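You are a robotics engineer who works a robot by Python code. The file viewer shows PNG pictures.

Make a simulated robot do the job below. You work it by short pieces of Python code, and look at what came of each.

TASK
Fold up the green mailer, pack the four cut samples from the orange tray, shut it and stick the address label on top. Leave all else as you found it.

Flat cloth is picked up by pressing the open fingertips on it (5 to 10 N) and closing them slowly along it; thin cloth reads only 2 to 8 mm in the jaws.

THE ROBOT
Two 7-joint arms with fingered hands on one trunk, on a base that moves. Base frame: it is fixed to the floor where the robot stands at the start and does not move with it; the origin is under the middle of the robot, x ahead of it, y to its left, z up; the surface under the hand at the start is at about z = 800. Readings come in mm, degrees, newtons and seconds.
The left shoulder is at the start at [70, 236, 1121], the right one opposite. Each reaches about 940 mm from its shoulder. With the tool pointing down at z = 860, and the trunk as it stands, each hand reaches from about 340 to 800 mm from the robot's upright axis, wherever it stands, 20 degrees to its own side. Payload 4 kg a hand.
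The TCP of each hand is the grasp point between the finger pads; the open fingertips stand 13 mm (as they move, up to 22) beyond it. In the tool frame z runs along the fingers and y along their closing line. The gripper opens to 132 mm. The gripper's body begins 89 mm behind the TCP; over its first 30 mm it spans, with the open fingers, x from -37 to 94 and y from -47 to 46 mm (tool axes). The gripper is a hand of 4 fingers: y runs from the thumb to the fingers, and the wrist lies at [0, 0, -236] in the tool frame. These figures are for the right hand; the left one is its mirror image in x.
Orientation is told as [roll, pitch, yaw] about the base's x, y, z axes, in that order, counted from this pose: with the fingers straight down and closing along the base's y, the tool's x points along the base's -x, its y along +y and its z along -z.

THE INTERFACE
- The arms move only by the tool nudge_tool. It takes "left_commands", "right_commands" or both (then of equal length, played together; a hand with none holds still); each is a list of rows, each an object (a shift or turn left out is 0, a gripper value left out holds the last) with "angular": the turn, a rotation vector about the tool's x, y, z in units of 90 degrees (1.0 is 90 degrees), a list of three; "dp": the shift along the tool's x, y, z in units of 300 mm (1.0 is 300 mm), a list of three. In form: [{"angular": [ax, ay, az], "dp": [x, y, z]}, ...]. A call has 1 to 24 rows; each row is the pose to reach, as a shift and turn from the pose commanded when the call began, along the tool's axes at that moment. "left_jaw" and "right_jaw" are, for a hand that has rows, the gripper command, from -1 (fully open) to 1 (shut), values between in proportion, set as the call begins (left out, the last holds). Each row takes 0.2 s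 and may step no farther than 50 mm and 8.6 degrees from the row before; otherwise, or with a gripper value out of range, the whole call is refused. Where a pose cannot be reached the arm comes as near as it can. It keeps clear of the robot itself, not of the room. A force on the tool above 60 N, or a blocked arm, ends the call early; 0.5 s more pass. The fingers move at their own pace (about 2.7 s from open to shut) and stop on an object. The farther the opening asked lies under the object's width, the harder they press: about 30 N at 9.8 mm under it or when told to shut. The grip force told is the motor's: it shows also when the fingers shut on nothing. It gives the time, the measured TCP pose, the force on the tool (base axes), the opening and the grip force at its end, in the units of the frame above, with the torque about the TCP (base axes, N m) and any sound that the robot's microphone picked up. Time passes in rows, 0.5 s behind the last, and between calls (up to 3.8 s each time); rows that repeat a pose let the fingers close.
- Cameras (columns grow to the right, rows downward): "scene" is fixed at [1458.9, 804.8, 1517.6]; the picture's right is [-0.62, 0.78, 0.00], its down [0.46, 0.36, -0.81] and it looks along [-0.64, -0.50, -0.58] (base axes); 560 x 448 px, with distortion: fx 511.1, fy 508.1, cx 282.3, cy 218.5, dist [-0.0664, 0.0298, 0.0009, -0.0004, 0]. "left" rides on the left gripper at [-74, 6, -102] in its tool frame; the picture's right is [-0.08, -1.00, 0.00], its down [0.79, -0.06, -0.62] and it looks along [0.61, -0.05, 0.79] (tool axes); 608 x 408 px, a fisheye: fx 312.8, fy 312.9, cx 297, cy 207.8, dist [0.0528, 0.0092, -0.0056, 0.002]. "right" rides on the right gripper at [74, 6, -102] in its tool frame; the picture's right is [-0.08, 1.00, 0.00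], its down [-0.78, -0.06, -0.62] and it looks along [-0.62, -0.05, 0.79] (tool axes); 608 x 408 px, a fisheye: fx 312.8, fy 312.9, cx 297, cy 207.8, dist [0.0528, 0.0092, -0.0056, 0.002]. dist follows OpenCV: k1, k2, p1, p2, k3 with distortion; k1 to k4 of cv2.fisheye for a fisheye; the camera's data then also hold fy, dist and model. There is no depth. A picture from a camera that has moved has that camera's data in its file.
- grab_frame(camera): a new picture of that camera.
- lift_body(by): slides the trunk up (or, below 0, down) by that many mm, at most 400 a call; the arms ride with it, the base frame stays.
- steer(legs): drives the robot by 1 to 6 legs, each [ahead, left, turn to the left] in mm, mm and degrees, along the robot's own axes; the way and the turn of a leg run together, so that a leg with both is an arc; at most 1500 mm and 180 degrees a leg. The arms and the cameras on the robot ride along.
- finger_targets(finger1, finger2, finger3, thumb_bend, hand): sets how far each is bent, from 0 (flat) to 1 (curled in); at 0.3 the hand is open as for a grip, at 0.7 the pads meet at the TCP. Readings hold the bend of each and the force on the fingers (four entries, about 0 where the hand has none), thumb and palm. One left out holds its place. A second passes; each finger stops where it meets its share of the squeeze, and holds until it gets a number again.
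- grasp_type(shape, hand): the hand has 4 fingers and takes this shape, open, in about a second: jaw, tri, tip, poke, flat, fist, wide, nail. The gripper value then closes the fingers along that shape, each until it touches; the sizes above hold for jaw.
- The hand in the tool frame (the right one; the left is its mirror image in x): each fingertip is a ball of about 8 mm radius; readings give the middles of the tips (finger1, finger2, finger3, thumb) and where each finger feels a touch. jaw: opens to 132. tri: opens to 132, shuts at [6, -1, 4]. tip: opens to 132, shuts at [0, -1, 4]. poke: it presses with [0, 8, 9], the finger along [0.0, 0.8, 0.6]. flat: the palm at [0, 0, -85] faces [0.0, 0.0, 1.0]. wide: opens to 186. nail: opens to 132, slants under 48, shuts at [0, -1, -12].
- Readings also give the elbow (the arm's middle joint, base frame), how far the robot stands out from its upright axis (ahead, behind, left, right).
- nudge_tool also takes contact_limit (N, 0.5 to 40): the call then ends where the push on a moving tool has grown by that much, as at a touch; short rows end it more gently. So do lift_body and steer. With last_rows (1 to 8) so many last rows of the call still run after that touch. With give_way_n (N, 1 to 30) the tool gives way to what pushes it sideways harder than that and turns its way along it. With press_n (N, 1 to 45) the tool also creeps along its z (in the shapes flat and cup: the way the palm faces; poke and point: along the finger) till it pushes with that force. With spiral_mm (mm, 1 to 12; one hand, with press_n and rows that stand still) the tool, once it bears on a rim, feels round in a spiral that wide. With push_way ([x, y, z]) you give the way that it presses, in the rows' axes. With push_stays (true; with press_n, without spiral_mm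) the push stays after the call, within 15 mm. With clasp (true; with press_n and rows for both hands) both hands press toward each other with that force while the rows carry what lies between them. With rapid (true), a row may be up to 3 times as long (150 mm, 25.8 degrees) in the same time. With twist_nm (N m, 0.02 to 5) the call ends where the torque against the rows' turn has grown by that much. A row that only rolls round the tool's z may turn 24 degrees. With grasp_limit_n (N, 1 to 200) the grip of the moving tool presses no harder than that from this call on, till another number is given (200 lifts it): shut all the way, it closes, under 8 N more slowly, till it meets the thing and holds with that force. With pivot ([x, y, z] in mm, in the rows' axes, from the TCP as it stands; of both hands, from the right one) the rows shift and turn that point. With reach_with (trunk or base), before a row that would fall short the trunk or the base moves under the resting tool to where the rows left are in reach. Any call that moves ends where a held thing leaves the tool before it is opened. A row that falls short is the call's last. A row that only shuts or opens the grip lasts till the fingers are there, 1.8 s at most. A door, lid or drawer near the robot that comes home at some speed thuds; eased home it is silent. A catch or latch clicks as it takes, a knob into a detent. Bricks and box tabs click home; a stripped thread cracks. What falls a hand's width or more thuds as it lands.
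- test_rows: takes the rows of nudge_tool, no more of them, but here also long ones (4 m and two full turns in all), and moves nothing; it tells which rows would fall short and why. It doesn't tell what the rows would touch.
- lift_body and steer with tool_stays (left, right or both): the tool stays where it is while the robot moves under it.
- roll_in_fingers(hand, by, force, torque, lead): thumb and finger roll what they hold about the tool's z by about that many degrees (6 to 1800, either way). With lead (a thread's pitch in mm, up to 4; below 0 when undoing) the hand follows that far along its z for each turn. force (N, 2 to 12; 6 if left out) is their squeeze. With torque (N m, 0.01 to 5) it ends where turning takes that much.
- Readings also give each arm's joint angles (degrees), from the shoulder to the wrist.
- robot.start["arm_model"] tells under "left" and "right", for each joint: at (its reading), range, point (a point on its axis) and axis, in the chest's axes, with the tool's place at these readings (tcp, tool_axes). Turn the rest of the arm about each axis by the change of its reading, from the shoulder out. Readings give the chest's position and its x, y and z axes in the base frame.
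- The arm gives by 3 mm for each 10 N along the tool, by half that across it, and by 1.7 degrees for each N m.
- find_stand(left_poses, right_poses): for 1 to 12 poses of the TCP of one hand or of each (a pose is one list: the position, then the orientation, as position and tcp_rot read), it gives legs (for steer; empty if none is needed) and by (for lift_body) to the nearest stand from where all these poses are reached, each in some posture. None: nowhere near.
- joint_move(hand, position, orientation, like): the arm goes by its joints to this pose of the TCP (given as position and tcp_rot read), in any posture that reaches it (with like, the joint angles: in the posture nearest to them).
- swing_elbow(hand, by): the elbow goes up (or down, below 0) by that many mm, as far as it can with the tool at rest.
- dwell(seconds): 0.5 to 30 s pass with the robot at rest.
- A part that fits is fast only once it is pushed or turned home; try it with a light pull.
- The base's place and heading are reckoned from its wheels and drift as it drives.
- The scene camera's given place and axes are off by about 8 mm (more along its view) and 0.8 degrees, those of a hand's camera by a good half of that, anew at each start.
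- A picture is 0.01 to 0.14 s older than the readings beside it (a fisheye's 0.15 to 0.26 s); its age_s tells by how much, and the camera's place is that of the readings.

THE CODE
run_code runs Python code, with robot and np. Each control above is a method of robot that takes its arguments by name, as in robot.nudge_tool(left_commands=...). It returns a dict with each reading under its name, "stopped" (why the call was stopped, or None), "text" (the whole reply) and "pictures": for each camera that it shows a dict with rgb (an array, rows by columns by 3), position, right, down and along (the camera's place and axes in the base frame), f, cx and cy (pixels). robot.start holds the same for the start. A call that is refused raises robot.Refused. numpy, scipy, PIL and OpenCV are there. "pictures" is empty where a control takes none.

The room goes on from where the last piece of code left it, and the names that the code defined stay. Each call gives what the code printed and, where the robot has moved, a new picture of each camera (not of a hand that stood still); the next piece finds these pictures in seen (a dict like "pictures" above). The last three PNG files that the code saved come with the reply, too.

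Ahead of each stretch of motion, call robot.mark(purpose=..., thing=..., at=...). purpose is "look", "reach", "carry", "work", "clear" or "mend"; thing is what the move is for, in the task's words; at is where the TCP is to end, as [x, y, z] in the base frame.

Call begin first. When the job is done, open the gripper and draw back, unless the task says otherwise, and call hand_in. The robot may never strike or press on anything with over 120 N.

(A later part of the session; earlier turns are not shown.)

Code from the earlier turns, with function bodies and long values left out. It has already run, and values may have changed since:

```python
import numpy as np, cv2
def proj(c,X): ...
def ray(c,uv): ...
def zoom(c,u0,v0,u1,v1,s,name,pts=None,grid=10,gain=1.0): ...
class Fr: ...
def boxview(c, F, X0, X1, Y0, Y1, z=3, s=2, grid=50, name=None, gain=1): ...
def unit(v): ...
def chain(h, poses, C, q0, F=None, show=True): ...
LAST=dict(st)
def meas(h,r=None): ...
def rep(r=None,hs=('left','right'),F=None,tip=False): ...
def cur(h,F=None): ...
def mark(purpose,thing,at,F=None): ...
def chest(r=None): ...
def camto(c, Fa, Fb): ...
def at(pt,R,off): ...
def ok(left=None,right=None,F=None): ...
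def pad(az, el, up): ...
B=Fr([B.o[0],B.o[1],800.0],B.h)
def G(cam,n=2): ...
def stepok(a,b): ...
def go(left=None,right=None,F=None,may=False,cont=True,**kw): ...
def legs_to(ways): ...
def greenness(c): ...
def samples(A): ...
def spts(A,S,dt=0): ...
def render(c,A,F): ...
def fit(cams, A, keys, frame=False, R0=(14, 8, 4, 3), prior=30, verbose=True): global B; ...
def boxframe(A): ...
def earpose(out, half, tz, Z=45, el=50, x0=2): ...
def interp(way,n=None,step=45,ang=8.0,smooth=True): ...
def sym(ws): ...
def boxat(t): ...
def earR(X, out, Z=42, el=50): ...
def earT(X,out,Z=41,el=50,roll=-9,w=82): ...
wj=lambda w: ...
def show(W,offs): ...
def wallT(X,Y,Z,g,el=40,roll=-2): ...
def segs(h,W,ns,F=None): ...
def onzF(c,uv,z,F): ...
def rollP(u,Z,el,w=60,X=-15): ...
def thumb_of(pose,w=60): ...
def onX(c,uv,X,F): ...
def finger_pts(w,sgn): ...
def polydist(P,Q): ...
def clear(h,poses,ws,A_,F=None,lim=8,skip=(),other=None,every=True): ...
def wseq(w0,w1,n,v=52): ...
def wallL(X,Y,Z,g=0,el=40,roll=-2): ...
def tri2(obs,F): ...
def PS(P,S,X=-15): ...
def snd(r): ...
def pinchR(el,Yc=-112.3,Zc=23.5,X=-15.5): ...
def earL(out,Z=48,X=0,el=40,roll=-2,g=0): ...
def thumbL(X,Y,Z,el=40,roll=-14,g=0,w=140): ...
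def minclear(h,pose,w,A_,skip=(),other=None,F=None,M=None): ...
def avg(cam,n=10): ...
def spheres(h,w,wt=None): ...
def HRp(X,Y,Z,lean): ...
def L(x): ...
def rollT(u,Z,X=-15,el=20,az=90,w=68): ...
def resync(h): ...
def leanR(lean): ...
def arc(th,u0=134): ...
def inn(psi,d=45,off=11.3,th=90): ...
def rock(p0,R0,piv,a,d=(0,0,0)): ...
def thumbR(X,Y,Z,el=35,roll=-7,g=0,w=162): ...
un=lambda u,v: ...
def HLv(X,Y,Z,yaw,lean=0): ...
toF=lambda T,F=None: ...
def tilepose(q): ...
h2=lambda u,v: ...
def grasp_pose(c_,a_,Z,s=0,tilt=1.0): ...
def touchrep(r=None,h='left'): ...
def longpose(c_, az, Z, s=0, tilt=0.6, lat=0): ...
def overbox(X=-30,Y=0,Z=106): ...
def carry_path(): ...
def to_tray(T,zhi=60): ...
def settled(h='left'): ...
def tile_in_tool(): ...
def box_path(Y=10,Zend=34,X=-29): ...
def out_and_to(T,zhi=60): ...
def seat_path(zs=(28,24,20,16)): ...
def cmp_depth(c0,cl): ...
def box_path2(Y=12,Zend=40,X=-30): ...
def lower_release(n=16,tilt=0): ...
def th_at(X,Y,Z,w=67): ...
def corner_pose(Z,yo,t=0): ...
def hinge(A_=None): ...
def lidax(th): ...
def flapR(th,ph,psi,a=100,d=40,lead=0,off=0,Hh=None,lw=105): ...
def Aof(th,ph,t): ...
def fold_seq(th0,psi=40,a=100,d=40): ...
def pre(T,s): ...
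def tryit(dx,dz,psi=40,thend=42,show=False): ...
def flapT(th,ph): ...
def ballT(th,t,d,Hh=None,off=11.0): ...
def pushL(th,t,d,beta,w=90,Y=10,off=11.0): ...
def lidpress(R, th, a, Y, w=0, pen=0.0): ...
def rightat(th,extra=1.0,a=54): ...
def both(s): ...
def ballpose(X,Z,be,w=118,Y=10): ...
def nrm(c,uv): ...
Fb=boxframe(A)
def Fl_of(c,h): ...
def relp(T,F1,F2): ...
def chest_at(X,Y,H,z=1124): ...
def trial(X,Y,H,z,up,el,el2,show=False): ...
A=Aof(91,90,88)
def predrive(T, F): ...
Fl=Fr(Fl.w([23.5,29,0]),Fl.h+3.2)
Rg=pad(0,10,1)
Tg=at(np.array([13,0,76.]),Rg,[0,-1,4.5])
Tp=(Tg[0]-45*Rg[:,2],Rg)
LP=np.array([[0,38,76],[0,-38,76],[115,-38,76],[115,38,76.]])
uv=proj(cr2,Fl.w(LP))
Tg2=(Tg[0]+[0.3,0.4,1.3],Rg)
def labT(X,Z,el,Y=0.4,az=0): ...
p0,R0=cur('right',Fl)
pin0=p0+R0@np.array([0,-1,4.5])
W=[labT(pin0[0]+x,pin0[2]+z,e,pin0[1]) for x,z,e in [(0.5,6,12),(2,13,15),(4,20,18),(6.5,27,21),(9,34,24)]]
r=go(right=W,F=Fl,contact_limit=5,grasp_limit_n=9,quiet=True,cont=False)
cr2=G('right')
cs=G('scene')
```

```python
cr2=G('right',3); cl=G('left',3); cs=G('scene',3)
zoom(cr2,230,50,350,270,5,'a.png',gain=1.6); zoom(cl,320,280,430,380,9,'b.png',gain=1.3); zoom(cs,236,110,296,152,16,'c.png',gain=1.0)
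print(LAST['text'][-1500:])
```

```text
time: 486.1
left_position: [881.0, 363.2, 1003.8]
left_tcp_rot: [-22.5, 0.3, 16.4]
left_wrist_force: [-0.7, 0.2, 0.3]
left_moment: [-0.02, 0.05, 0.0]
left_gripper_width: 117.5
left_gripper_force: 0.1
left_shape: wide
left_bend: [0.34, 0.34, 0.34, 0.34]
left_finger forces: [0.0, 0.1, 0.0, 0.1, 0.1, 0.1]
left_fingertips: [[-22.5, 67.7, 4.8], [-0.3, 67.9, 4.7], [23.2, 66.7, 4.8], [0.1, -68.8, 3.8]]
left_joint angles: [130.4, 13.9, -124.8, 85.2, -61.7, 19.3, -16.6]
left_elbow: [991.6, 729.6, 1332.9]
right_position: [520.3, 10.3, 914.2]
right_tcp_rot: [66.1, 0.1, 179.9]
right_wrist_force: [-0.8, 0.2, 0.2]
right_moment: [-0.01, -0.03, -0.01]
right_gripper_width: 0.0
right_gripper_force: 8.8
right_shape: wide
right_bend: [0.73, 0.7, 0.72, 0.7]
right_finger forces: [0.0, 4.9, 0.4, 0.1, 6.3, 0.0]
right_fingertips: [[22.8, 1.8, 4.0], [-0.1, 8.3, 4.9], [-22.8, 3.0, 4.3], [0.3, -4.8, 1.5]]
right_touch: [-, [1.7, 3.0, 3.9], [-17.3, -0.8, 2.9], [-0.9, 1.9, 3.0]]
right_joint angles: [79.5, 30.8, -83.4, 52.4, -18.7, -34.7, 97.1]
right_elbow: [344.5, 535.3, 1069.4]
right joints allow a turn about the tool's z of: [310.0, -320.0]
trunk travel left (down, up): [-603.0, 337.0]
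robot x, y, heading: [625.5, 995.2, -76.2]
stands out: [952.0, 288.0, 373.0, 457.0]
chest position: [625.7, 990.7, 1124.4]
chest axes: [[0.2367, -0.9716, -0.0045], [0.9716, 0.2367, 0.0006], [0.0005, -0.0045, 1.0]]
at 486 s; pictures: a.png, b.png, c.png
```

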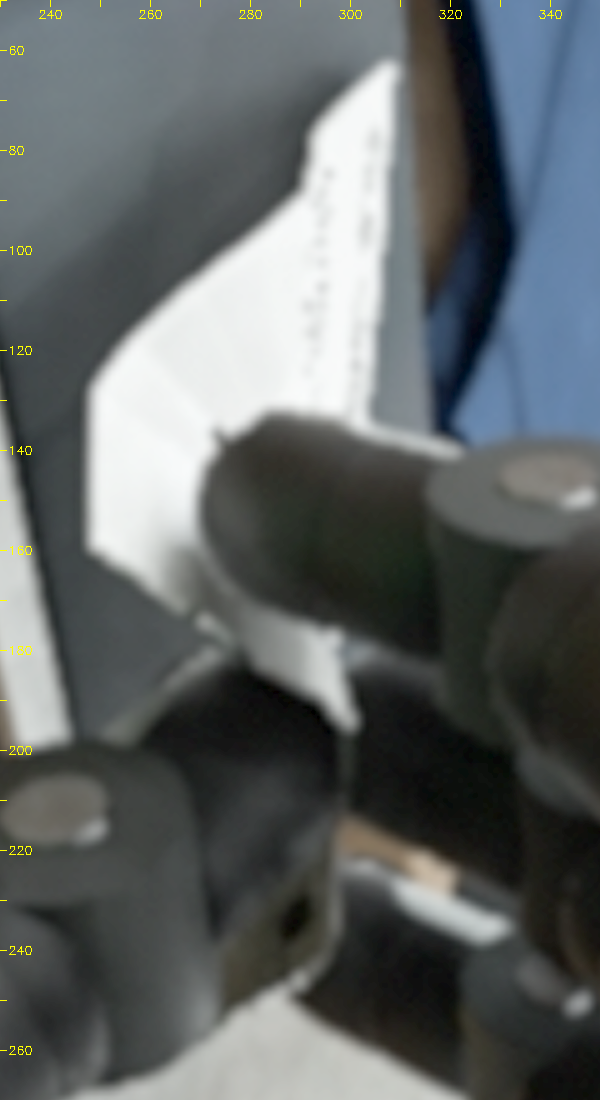

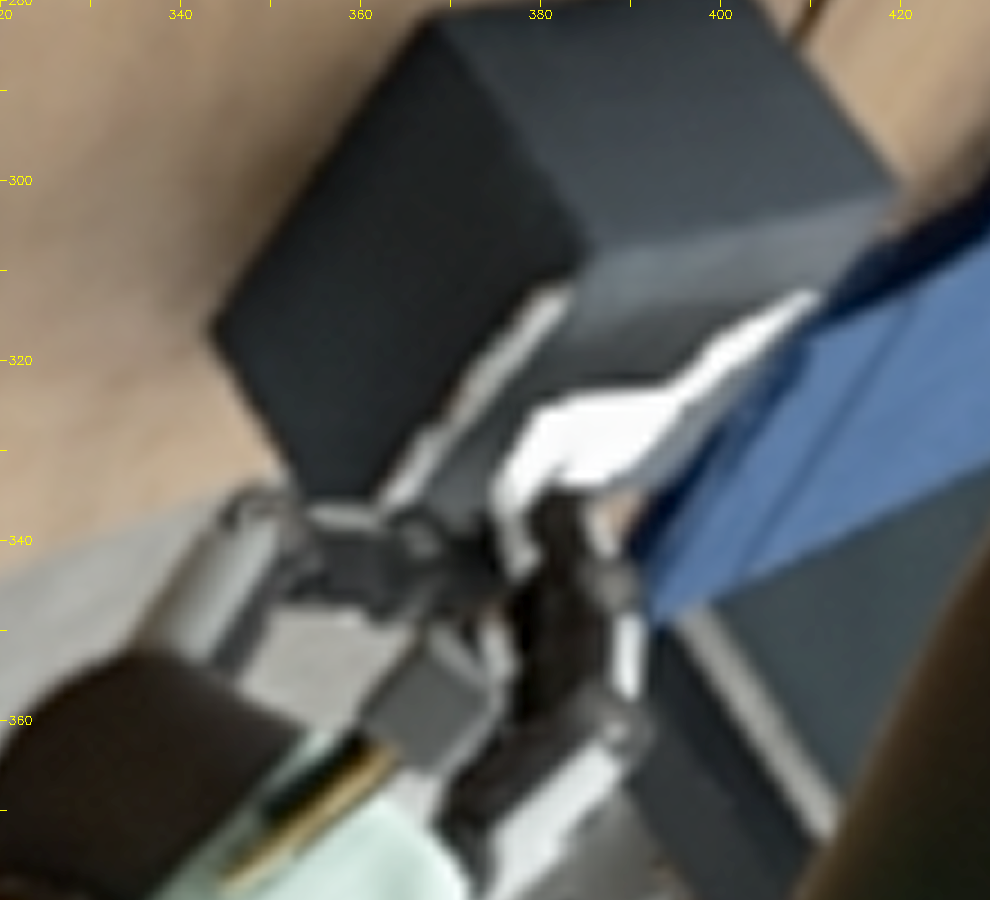

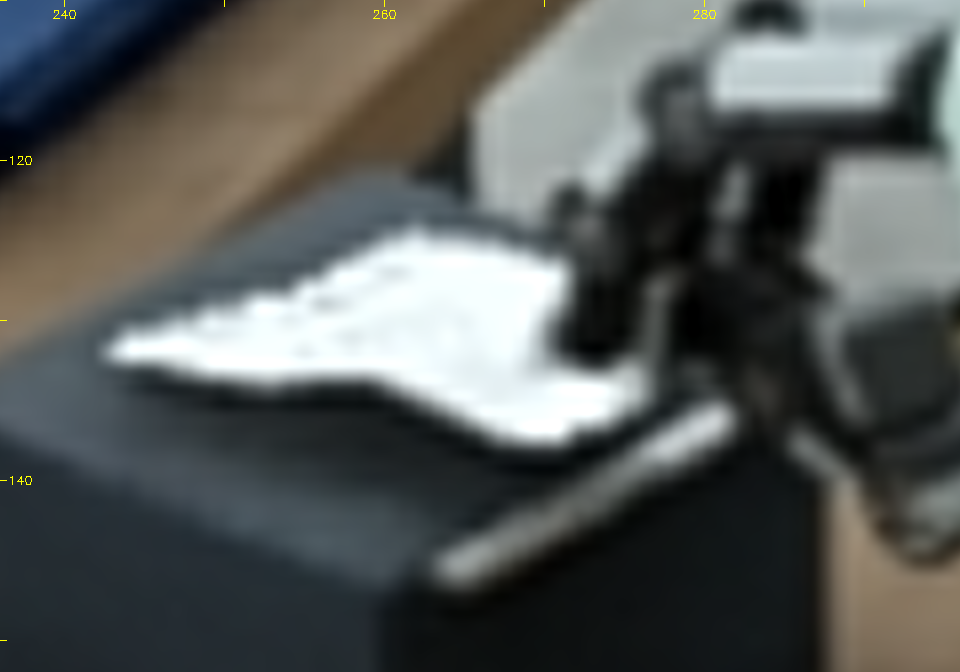

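```python
obs={'farL':((309,61.5),(411,312.5)),'e1':((291.5,77),(401,317)),'e2':((290.5,87.5),(394.5,322.5)),'e3':((247.5,127.5),(375,333)),'nearL':((247.5,159.5),(377,344))}
for k,(a,b) in obs.items():
    P=tri2([(cr2,a),(cl,b)],Fl); print(k,P.round(1),(proj(cr2,Fl.w(P))-a).round(1),(proj(cl,Fl.w(P))-b).round(1))
# scene camera, shifted by the known label corners
d0=onzF(cs,(242.5,134.8),76,Fl)-[115,38,76]; d1=onzF(cs,(275,147.5),76,Fl)-[0,38,76]; d2=onzF(cs,(261,124.5),76,Fl)-[115,-38,76]; print(d0,d1,d2)
csl=dict(cs,position=np.array(cs['position'])-Fl.R@((d0+d1+d2)[0]/3))
for k,a,b in [('farL',(309,61.5),(242.3,132)),('e2',(290.5,87.5),(259.5,134)),('e3',(247.5,127.5),(269,138)),('nearL',(247.5,159.5),(276.5,134.5))]:
    P=tri2([(cr2,a),(csl,b)],Fl); print(k,P.round(1),(proj(cr2,Fl.w(P))-a).round(1),(proj(csl,Fl.w(P))-b).round(1))
for z in (76,82,88): print('farR',onzF(csl,(261.5,124),z,Fl),'far mid',onzF(csl,(254,128.3),z,Fl))
```

```text
farL [118.3  36.3  82.3] [-0.7  0.1] [0.2 0.1]
e1 [84.8 34.9 85.6] [-0.5  0.1] [0.1 0.1]
e2 [57.2 37.2 96.3] [-4.1  0.9] [0.9 0.5]
e3 [ -5.8  43.3 110.5] [-13.1   8.2] [2.5 0.5]
nearL [-31.6  53.6 133.6] [ 3.  -2.9] [-0.4 -0. ]
[[-25.6 -32.7   0. ]] [[-25.2 -25.5   0. ]] [[-26.5 -36.6   0. ]]
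farL [115.2  37.1  84.3] [0.2 0.1] [0.  0.1]
e2 [55.  38.7 98.1] [-2.8 -0.6] [-0.1 -0.5]
e3 [33.6 26.2 86.7] [-1.1  0. ] [-0.1 -0.2]
nearL [  8.6  26.2 103.3] [ 1.1 -0.1] [0.1 0.1]
farR [[115.1 -46.4  76. ]] far mid [[115.  -12.5  76. ]]
farR [[107.2 -36.5  82. ]] far mid [[107.1  -3.   82. ]]
farR [[ 99.3 -26.6  88. ]] far mid [[99.2  6.6 88. ]]
at 486 s; pictures: none, as the robot has not moved
```

```python
W=[labT(pin0[0]+x,pin0[2]+z,e,pin0[1]) for x,z,e in [(12,43,24),(15,53,24),(17,63,24),(18,73,24)]]
mark('work','address label',W[-1][0],Fl)
r=go(right=W,F=Fl,contact_limit=3,quiet=True,cont=False); rep(F=Fl,hs=('right',),tip=True); snd(r)
print(LAST['right_fingertips'],LAST['right_touch'])
cr2=G('right',3); cl=G('left',3); cs=G('scene',3)
zoom(cr2,170,20,370,290,4,'a.png',gain=1.6); zoom(cl,320,280,430,390,9,'b.png',gain=1.3); zoom(cs,230,95,310,155,12,'c.png',gain=1.0)
```

```text
t 488.2 stopped: None {}
  right [ 27.6   0.4 151.4] z [ 0.91 -0.   -0.41] y [ 0.41 -0.    0.91] F [0.1 0.1 0.7] w 0.0 g 9.1 ff [0.0, 5.4, 0.5, 0.0, 5.6, 0.0] q [ 82  30 -81  50 -23 -34  96]
     tips [[31.6, 23.4, 150.6], [35.4, 0.3, 157.0], [33.3, -23.0, 151.4], [28.2, 0.9, 145.4]]
SOUND: []
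[[23.0, 0.9, 4.0], [-0.1, 8.3, 4.9], [-23.4, 2.4, 5.2], [0.5, -5.2, 3.0]] [None, [1.4, 1.7, 3.7], [-17.2, 0.0, 4.0], [-1.2, 1.3, 3.8]]
at 488 s; pictures: scene, right, a.png, b.png, c.png
```

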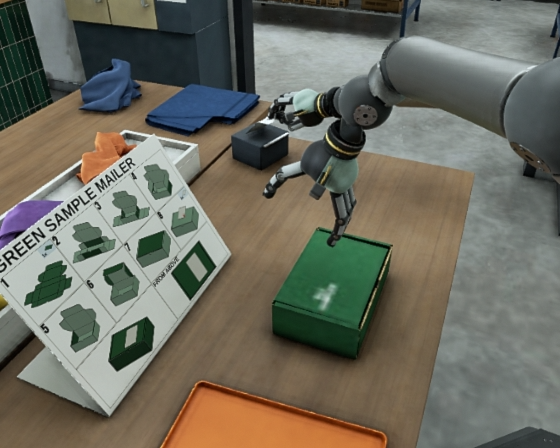

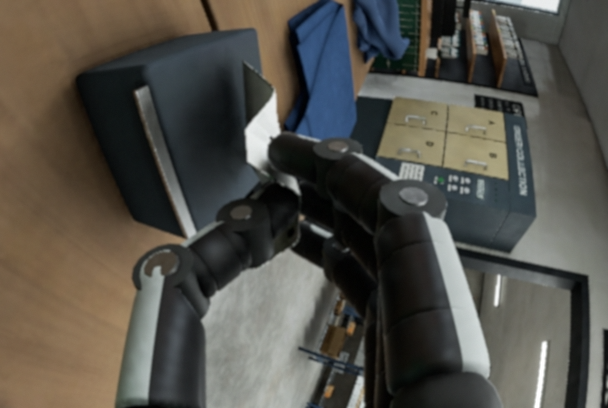

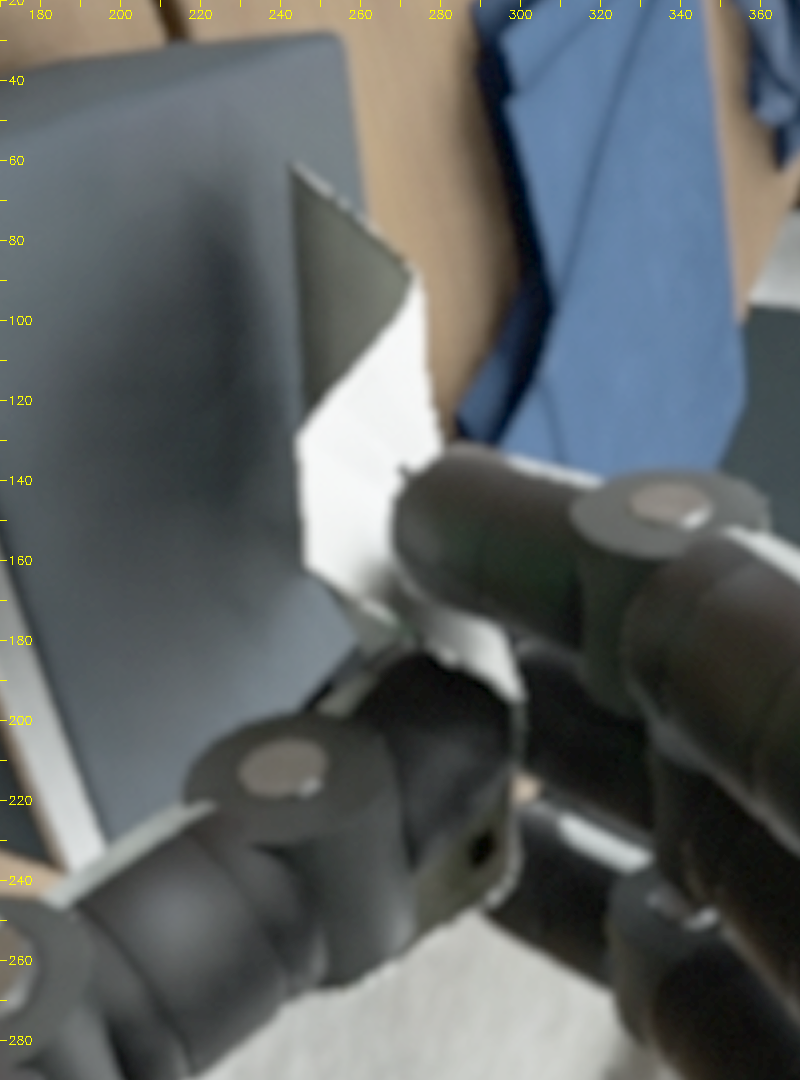

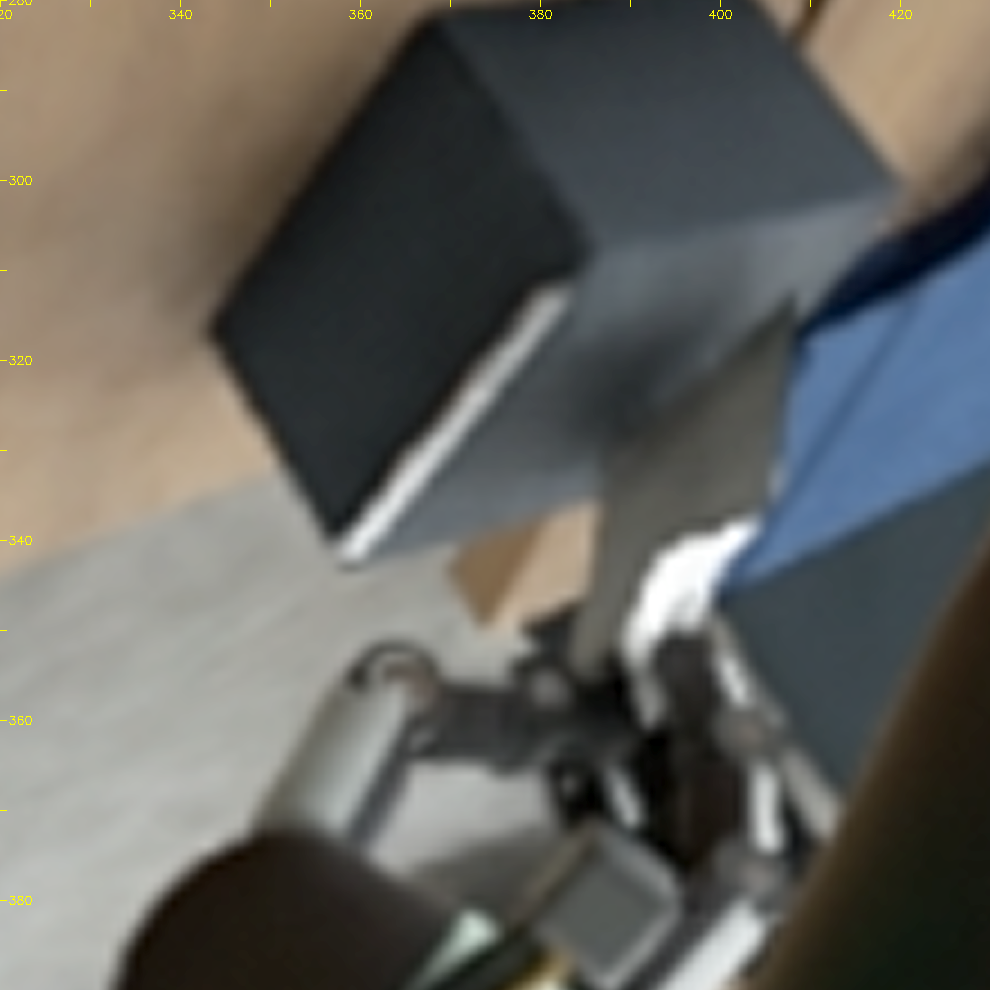

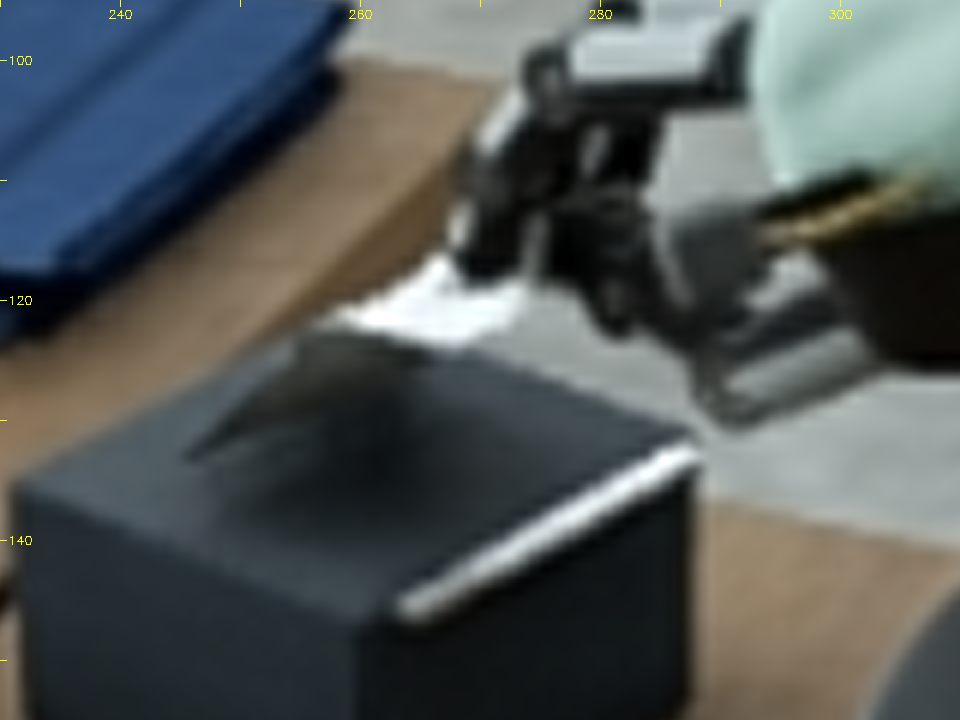

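```python
csl=dict(cs,position=np.array(cs['position'])-Fl.R@((d0+d1+d2)[0]/3))
pm,Rm=meas('right'); pm=Fl.l(pm); Rm=Fl.R.T@Rm
for k,ob in [('farL',[(cr2,(243,60.5)),(cl,(408,312.5)),(csl,(245.5,133.5))]),('bendL',[(cr2,(274,89)),(cl,(405,337.5)),(csl,(255.5,122))]),('e3',[(cr2,(244,129)),(cl,(389.5,349)),(csl,(268,123.8))]),('nearL',[(cr2,(246,161.5)),(cl,(393,360)),(csl,(273.5,120))]),('farR',[(cl,(386.8,331)),(csl,(265.5,125.5))])]:
    P=tri2(ob,Fl); print(k,P.round(1),'tool',(Rm.T@(P-pm)).round(1),[(proj(c,Fl.w(P))-a).round(1).tolist() for c,a in ob])
for z in (82,88,94,100): 
    P=onzF(cl,(386.8,331),z,Fl)[0]; print(P.round(1),proj(cr2,Fl.w(P)).round(),proj(csl,Fl.w(P)).round(1))
```

```text
farL [102.6  41.1  84.9] tool [ 40.7 -30.5  95.5] [[-3.0, 0.8], [0.3, 0.9], [-0.5, 0.1]]
bendL [ 66.5  34.1 127.5] tool [33.8 -6.2 45.3] [[-0.3, 2.2], [1.6, -1.7], [1.3, -0.5]]
e3 [ 23.4  31.5 135.9] tool [ 31.1 -15.9   2.5] [[-3.2, 5.4], [3.5, -3.8], [2.6, -1.4]]
nearL [ -1.6  40.9 158.5] tool [ 40.5  -5.4 -29.6] [[8.2, -11.7], [-0.2, -4.1], [2.7, -2.0]]
farR [ 89.5 -26.9  82.2] tool [-27.3 -38.2  84.6] [[-0.4, 2.1], [-1.1, 1.3]]
[ 83.9 -17.4  82. ] [235. 155.] [264.  128.6]
[70.  -4.7 88. ] [227. 149.] [265.1 129.6]
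[56.1  8.1 94. ] [217. 141.] [266.3 130.6]
[ 42.2  20.8 100. ] [205. 132.] [267.5 131.7]
at 488 s; pictures: none, as the robot has not moved
```

```python
A3=fit([cl],A,['x','y','yaw'],R0=(10,6,3))
F3=boxframe(A3)
im=boxview(cl,F3,-110,110,-150,110,z=77,s=4,grid=20,name='a.png',gain=1.3)
print(Fb.l(F3.o),F3.h-Fb.h)
boxview(cs,Fb,-110,110,-150,150,z=78,s=3,grid=20,name='b.png',gain=1.3);
```

```text
{'x': 73.4, 'y': 228.8, 'yaw': 5.2} n [60] rms 0.71 
[-2.3  7.   0. ] -0.11667742098222789
at 488 s; pictures: a.png, b.png
```

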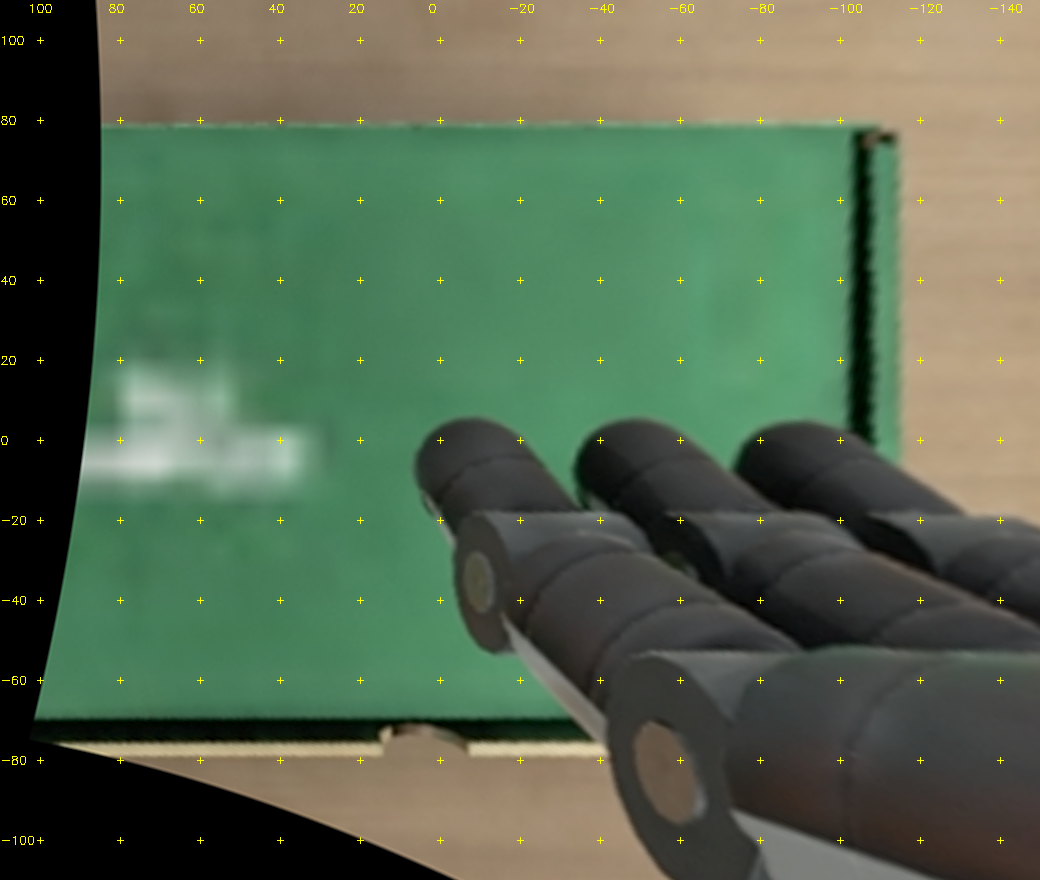

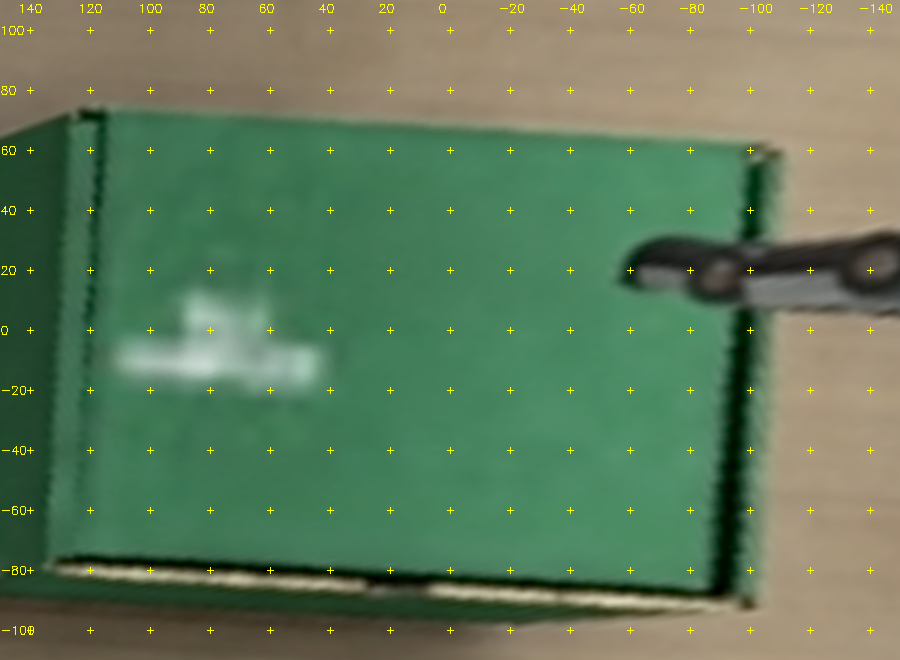

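```python
Fs=Fr(Fb.w([-8.5,12,0]),Fb.h-3.1)
o_=B.l(F3.w([0.3,3.5,0])); A=dict(A3,x=o_[0],y=o_[1]); Fb=boxframe(A)
def GS(n=3):
    c=G('scene',n); c2=camto(c,Fs,Fb); c2['rgb']=c['rgb']; return c2
cs=GS(); boxview(cs,Fb,-110,110,-150,150,z=78,s=3,grid=20,name='b.png',gain=1.3)
TRa=labT(-22,170,22,Y=-22)
p0,R0=cur('right',Fb); print(p0,TRa[0])
w1=relp(labT(pin0[0]+8,pin0[2]+88,24),Fl,Fb); w2=relp(labT(pin0[0]-50,pin0[2]+100,24,Y=40,az=4),Fl,Fb)
WR=interp([(p0,R0),w1,w2,(TRa[0]+[0,-70,6],TRa[1]),TRa],step=28,ang=5)
TLa=ballpose(72,165,22,Y=-8)
n=len(WR); WL=interp([cur('left',Fb),TLa],n=n//2); WL=WL+[WL[-1]]*(n-len(WL))
clear('right',WR,0,A,other=[(w,118) for w in WL],lim=25)
print(ok(left=WL,right=WR,F=Fb))
C=chest(); q,_=chain('right',WR[::3]+[TRa,labT(-39,107,33,Y=-20)],C,np.array(LAST['right_joint angles']),Fb)
q,_=chain('left',[TLa,ballpose(40,86,22,Y=-10),ballpose(-48,86,22,Y=-10)],C,np.array(LAST['left_joint angles']),Fb)
print(minclear('right',labT(-39,107,33,Y=-20),0,A,other=(ballpose(40,86,22,Y=-10),118)))
```

```text
[ 308.9 -442.6  153. ] [-25.8 -22.  172.6]
0 [ 292 -435  172] w0 
1 [ 276 -414  177] w0 
2 [ 260 -392  180] w0 
3 [ 242 -371  180] w0 
4 [ 222 -352  180] w0 
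5 [ 201 -334  180] w0 
6 [ 179 -317  180] w0 
7 [ 157 -301  180] w0 
8 [ 135 -284  180] w0 
9 [ 113 -268  180] w0 
10 [  91 -252  180] w0 
11 [  69 -235  180] w0 
12 [  48 -217  180] w0 
13 [  28 -198  180] w0 
14 [   9 -178  179] w0 
15 [  -7 -156  179] w0 
16 [ -19 -131  179] w0 
17 [ -25 -104  179] w0 
18 [-26 -77 178] w0 
19 [-26 -49 175] w0 
20 [-26 -22 173] w0 
True
[ 292.4 -435.   171.6] err 0 0 [ 83.  32. -79.  56. -26. -37.  97.] elbow [-255. -473.  292.]
[ 241.7 -371.   180. ] err 0 0 [ 81.  38. -77.  76. -31. -46. 103.] elbow [-273. -501.  288.]
[ 179.2 -317.2  180. ] err 0 0 [ 79.  41. -75.  93. -39. -56. 111.] elbow [-288. -517.  278.]
[ 112.8 -268.2  179.9] err 0 0 [ 74.  41. -69. 107. -53. -65. 123.] elbow [-291. -517.  261.]
[  48.  -217.1  179.6] err 0 0 [ 50.  24. -36. 116. -82. -83. 124.] elbow [-297. -437.  136.]
[  -6.5 -155.6  179.2] err 0 0 [ 34.   5. -24. 124. -82. -98. 104.] elbow [-337. -328.   54.]
[-25.8 -76.8 178. ] err 0 0 [  37.   -1.  -34.  120.  -81. -105.  109.] elbow [-325. -287.   62.]
[-25.8 -22.  172.6] err 0 0 [  41.   -5.  -43.  112.  -81. -109.  117.] elbow [-306. -262.   83.]
[-42.2 -20.  110.3] err 0 0 [  33.   -7.  -39.  111.  -77. -109.  109.] elbow [-344. -244.   52.]
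[132.2  -8.  194.7] err 0 0 [ 123.    4. -130.   62.  -60.   27.  -26.] elbow [-228.  155.  498.]
[100.2 -10.  115.7] err 0 0 [ 119.    9. -127.   76.  -57.   15.  -18.] elbow [-215.  186.  475.]
[ 12.2 -10.  115.7] err 0 0 [ 123.   16. -122.   98.  -61.    7.   -6.] elbow [-232.  227.  499.]
{'base': np.float64(82.97635584826658), 'wF': np.float64(7.472491167867567), 'eFL': np.float64(108.16890369755163), 'eFR': np.float64(75.43394891512607), 'wB': np.float64(108.88034748958651), 'eBL': np.float64(122.68117956993606), 'eBR': np.float64(89.85355578134721), 'lid': np.float64(9.356934947257532), 'tuck': np.float64(9.431593692215493), 'dL': np.float64(102.47638158976946), 'dR': np.float64(66.78046954455424), 'sL': np.float64(106.45161324068916), 'iL': np.float64(105.66620604995707), 'sR': np.float64(74.12395001398316), 'iR': np.float64(69.53957879405203), 'hands': np.float64(47.301937780789686)}
at 488 s; pictures: scene, b.png
```

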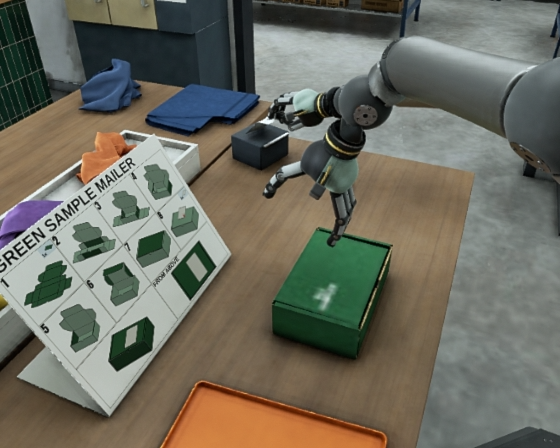

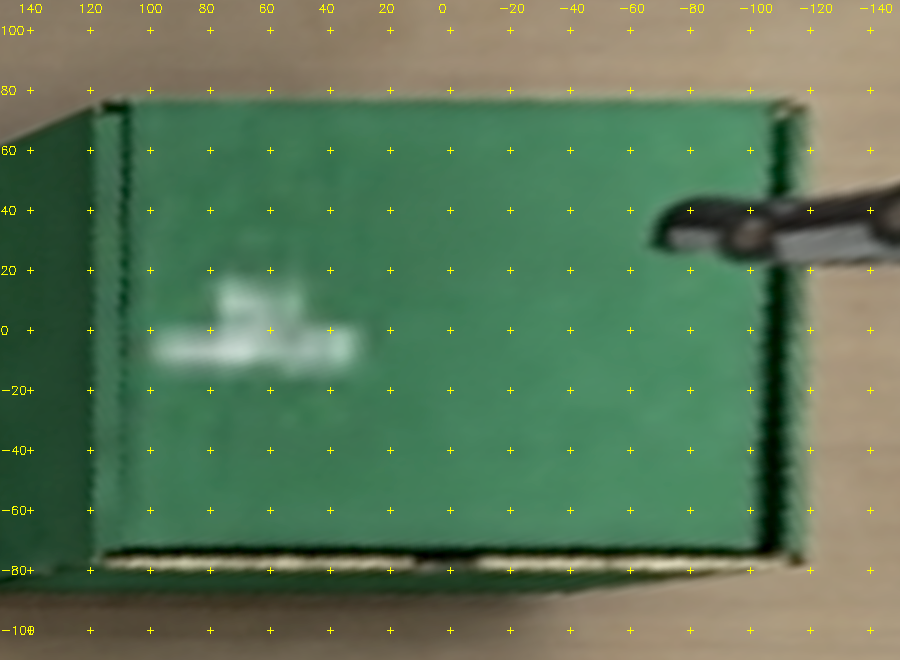

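```python
WR2=[((p0+WR[0][0])/2+[2,-2,3],R0)]+WR; WL2=WL+[WL[-1]]
print(ok(right=WR[1::2]+[TRa,labT(-30,130,28,Y=-20),labT(-39,107,33,Y=-20),labT(-90,115,33,Y=-20)],F=Fb) if False else '')
mark('carry','address label',TRa[0],Fb)
r=go(left=WL2,right=WR2,F=Fb,quiet=True); rep(F=Fb,tip=True); snd(r)
print(LAST['right_fingertips'],LAST['right_touch'],Fb.l(LAST['right_elbow']))
cr2=G('right',3); cl=G('left',3); cs=GS()
zoom(cr2,100,0,400,300,3.5,'a.png',gain=1.5); zoom(cl,0,0,304,330,3,'b.png',gain=1.3); zoom(cs,280,170,420,330,7,'c.png',gain=1.2)
```

```text
t 495.0 stopped: None {}
  left [133.2  -6.8 193.9] z [ 0.38 -0.   -0.93] y [-0.93 -0.   -0.38] F [-0.7  0.  -1.1] w 117.5 g 0.0 ff [0.1, 0.0, 0.0, 0.0, 0.0, 0.1] q [ 123    5 -127   62  -63   25  -27]
     tips [[72.1, 15.4, 163.9], [72.0, -6.8, 164.0], [73.3, -30.3, 164.4], [198.3, -6.6, 216.3]]
  right [-25.8 -20.7 172.2] z [ 0.93  0.   -0.38] y [0.38 0.   0.93] F [-0.7 -0.4 -0.2] w 0.0 g 9.5 ff [0.0, 5.3, 0.8, 0.1, 6.0, 0.0] q [  60   14  -72  118  -14 -101   85]
     tips [[-21.8, 2.3, 171.5], [-18.1, -20.8, 178.0], [-21.1, -44.2, 172.3], [-25.5, -20.4, 165.0]]
SOUND: []
[[23.0, 0.9, 4.0], [-0.1, 8.3, 4.9], [-23.5, 1.9, 4.3], [0.3, -6.6, 3.0]] [None, [0.7, 1.9, 3.5], [-15.8, 0.0, 4.4], [-0.9, 1.6, 3.6]] [-252.  -364.6  158.2]
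at 495 s; pictures: scene, right, left, a.png, b.png, c.png
```

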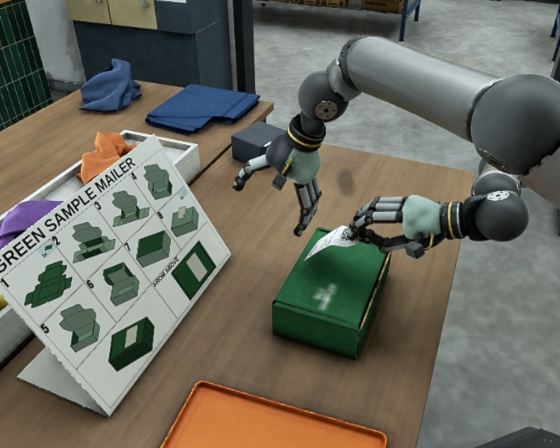

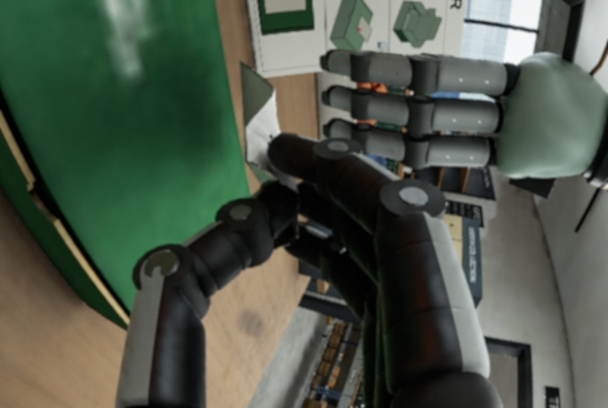

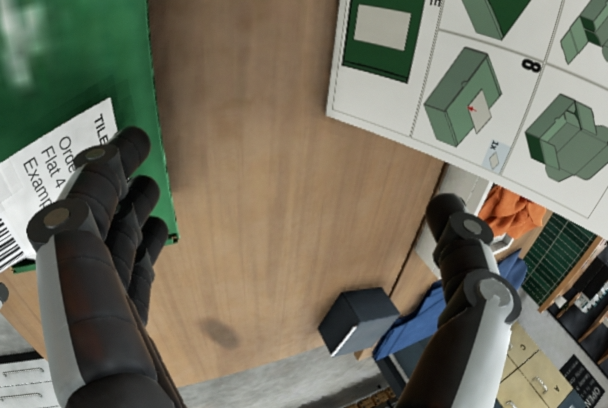

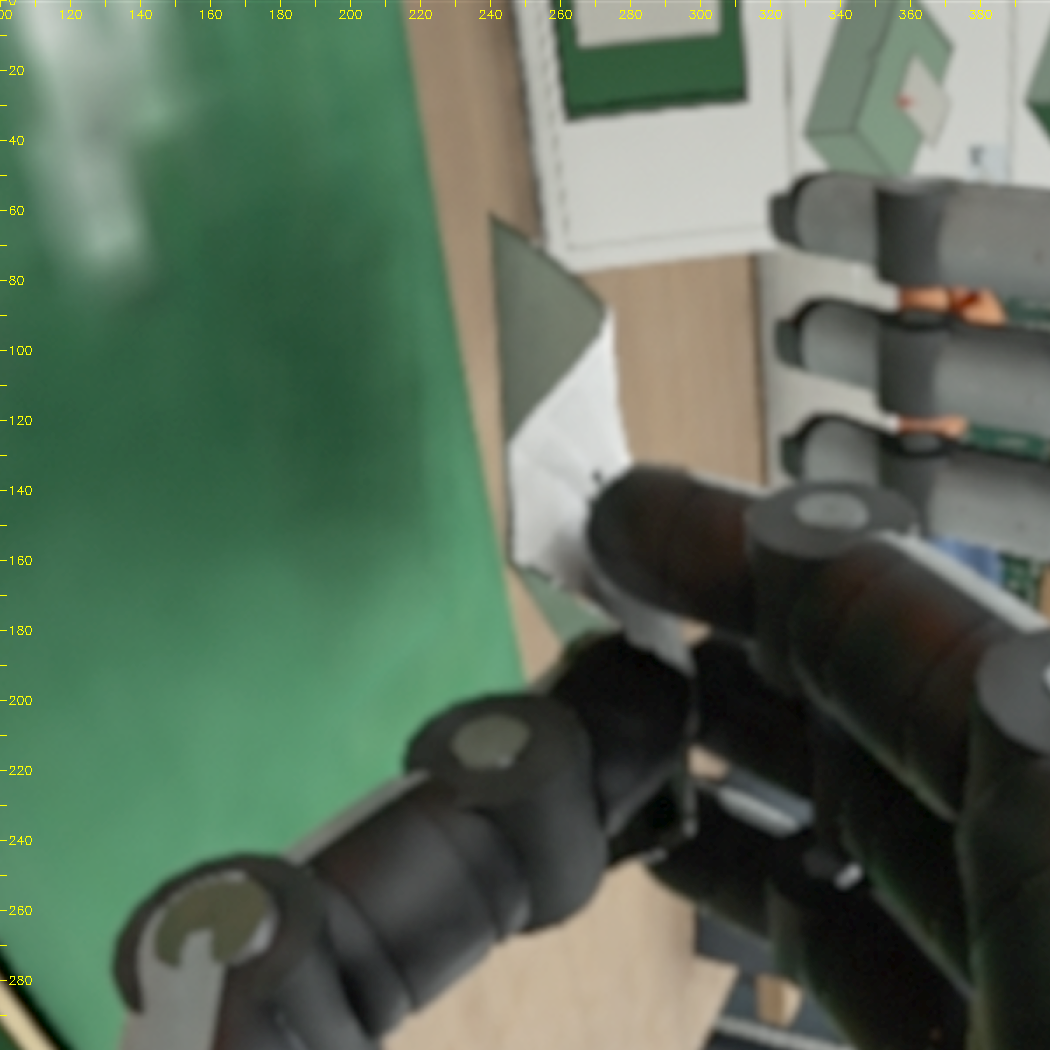

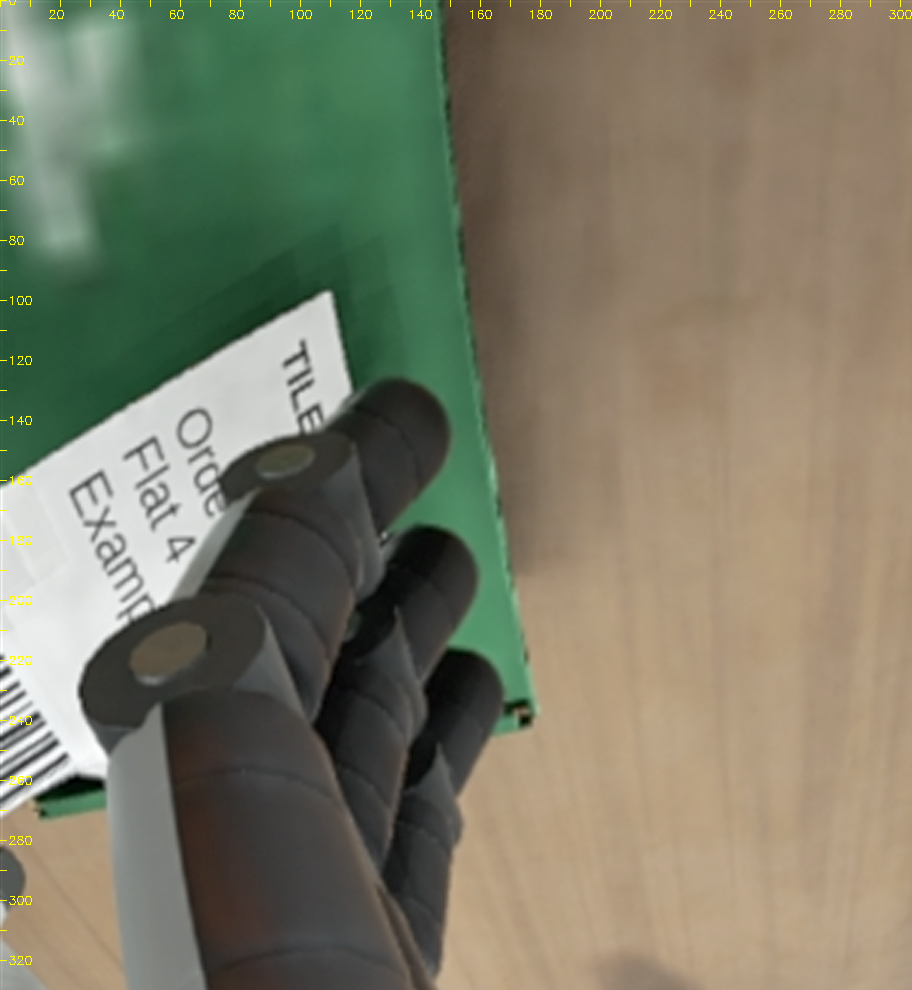

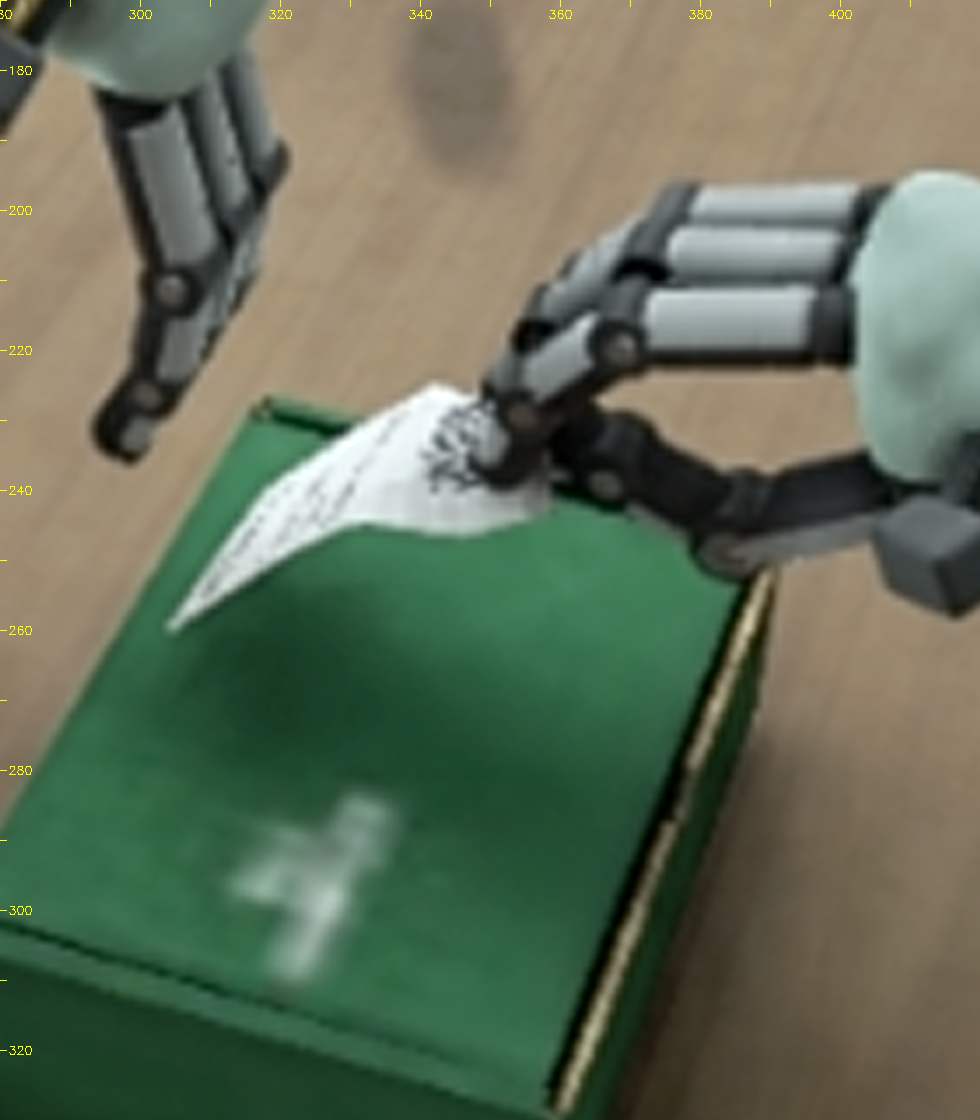

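```python
ob=[(cr2,(239.8,60.5)),(cl,(110.3,96.5)),(cs,(303.8,260.5))]
for o in (ob,ob[:2],ob[1:],[ob[0],ob[2]]):
    P=tri2(o,Fb); print(P.round(1),[(proj(c,Fb.w(P))-a).round(1).tolist() for c,a in ob])
PL=tri2(ob,Fb)
# far edge: intersect the planes seen by the cameras
def plane(c,a,b): 
    r_=ray(c,np.array([a,b],float))@Fb.R; return unit(np.cross(r_[0],r_[1]))
n1=plane(cl,(110.3,96.5),(117.5,130)); n2=plane(cr2,(239.8,60.5),(244,125)); n3=plane(cs,(303.8,260.5),(317.5,240))
for a,b in ((n1,n2),(n2,n3),(n1,n3)):
    d=unit(np.cross(a,b)); d*=-np.sign(d[1]); print(d.round(3),(PL+76*d).round(1))
m1=plane(cl,(110.3,96.5),(10,156)); m2=plane(cr2,(239.8,60.5),(273.5,88)); m3=plane(cs,(303.8,260.5),(331,245))
for a,b in ((m1,m2),(m2,m3),(m1,m3)):
    d=unit(np.cross(a,b)); d*=-np.sign(d[0]); print('left edge',d.round(3))
print(tri2([(cr2,(246,161.5)),(cs,(358.5,243))],Fb), tri2([(cr2,(273.5,88)),(cs,(331,245))],Fb))
```

```text
[ 56.   20.1 103.6] [[-0.7, 0.5], [-1.8, 0.5], [-0.7, -0.1]]
[ 57.1  20.2 103.5] [[-0.0, -0.0], [0.0, 0.0], [-1.3, -0.2]]
[ 55.9  19.2 102.1] [[-2.5, 2.0], [-1.3, 1.3], [-0.5, 0.2]]
[ 54.4  20.9 104.9] [[-0.5, -0.2], [-5.3, 0.3], [-0.0, -0.2]]
[ 0.  -1.  -0.1] [ 56.1 -55.5  95.5]
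[-0.  -1.  -0.1] [ 55.8 -55.5  95.7]
[ 0.  -1.  -0.1] [ 56.1 -55.4  95.1]
left edge [-0.7 -0.1  0.7]
left edge [-0.7 -0.1  0.7]
left edge [-0.7 -0.1  0.7]
[-36.5   4.6 160.7] [  7.4  17.7 152.2]
at 495 s; pictures: none, as the robot has not moved
```

```python
pts_=[(-21.3,160,22,-23.5),(-21,149,22,-24),(-27.5,139,24,-24),(-33,128,27,-24),(-36.8,118,30,-24),(-38.7,110,33,-24)]
WR=[labT(x,z,e,Y=y) for x,z,e,y in pts_]
WL=interp([cur('left',Fb),ballpose(56,135,22,Y=-19),ballpose(45,112,22,Y=-21)],n=len(WR))
clear('right',WR,0,A,other=[(w,118) for w in WL],lim=15)
print(ok(right=WR+[labT(-60,114,33,Y=-24),labT(-90,125,33,Y=-24)],F=Fb))
mark('carry','address label',WR[-1][0],Fb)
r=go(left=WL,right=WR,F=Fb,quiet=True); rep(F=Fb,tip=True); snd(r); print(Fb.l(LAST['right_elbow']))
cr2=G('right',3); cl=G('left',3); cs=GS()
zoom(cr2,100,0,400,300,3.5,'a.png',gain=1.5); boxview(cl,Fb,-100,100,-130,90,z=78,s=4,grid=20,name='b.png',gain=1.2); zoom(cs,280,190,420,330,7,'c.png',gain=1.2)
```

```text
0 [-25 -24 163] w0 
1 [-25 -24 152] w0 
2 [-31 -24 142] w0 
3 [-37 -24 131] w0 
4 [-40 -24 121] w0 
5 [-42 -24 113] w0 wF:th.4 10; lid:th.3 12; tuck:th.3 12
True
t 496.9 stopped: None {}
  left [106.9 -21.3 140.1] z [ 0.38 -0.   -0.93] y [-0.93 -0.   -0.38] F [-0.6  0.2  0. ] w 117.5 g 0.0 ff [0.1, 0.1, 0.0, 0.0, 0.1, 0.0] q [ 120    8 -124   72  -61   16  -20]
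     tips [[45.9, 0.9, 110.1], [45.8, -21.3, 110.2], [47.0, -44.8, 110.6], [172.1, -21.1, 162.5]]
  right [-41.6 -21.8 113.1] z [ 0.84  0.   -0.54] y [0.54 0.   0.84] F [-0.1  0.2  0.9] w 0.0 g 8.3 ff [0.0, 5.6, 1.2, 0.1, 5.8, 0.0] q [  48   11  -65  117  -12 -101   76]
     tips [[-37.7, 1.2, 111.7], [-32.9, -21.8, 117.4], [-36.9, -45.3, 112.4], [-42.6, -21.5, 105.9]]
SOUND: []
[-289.4 -349.8  101.8]
at 497 s; pictures: scene, right, left, a.png, b.png, c.png
```

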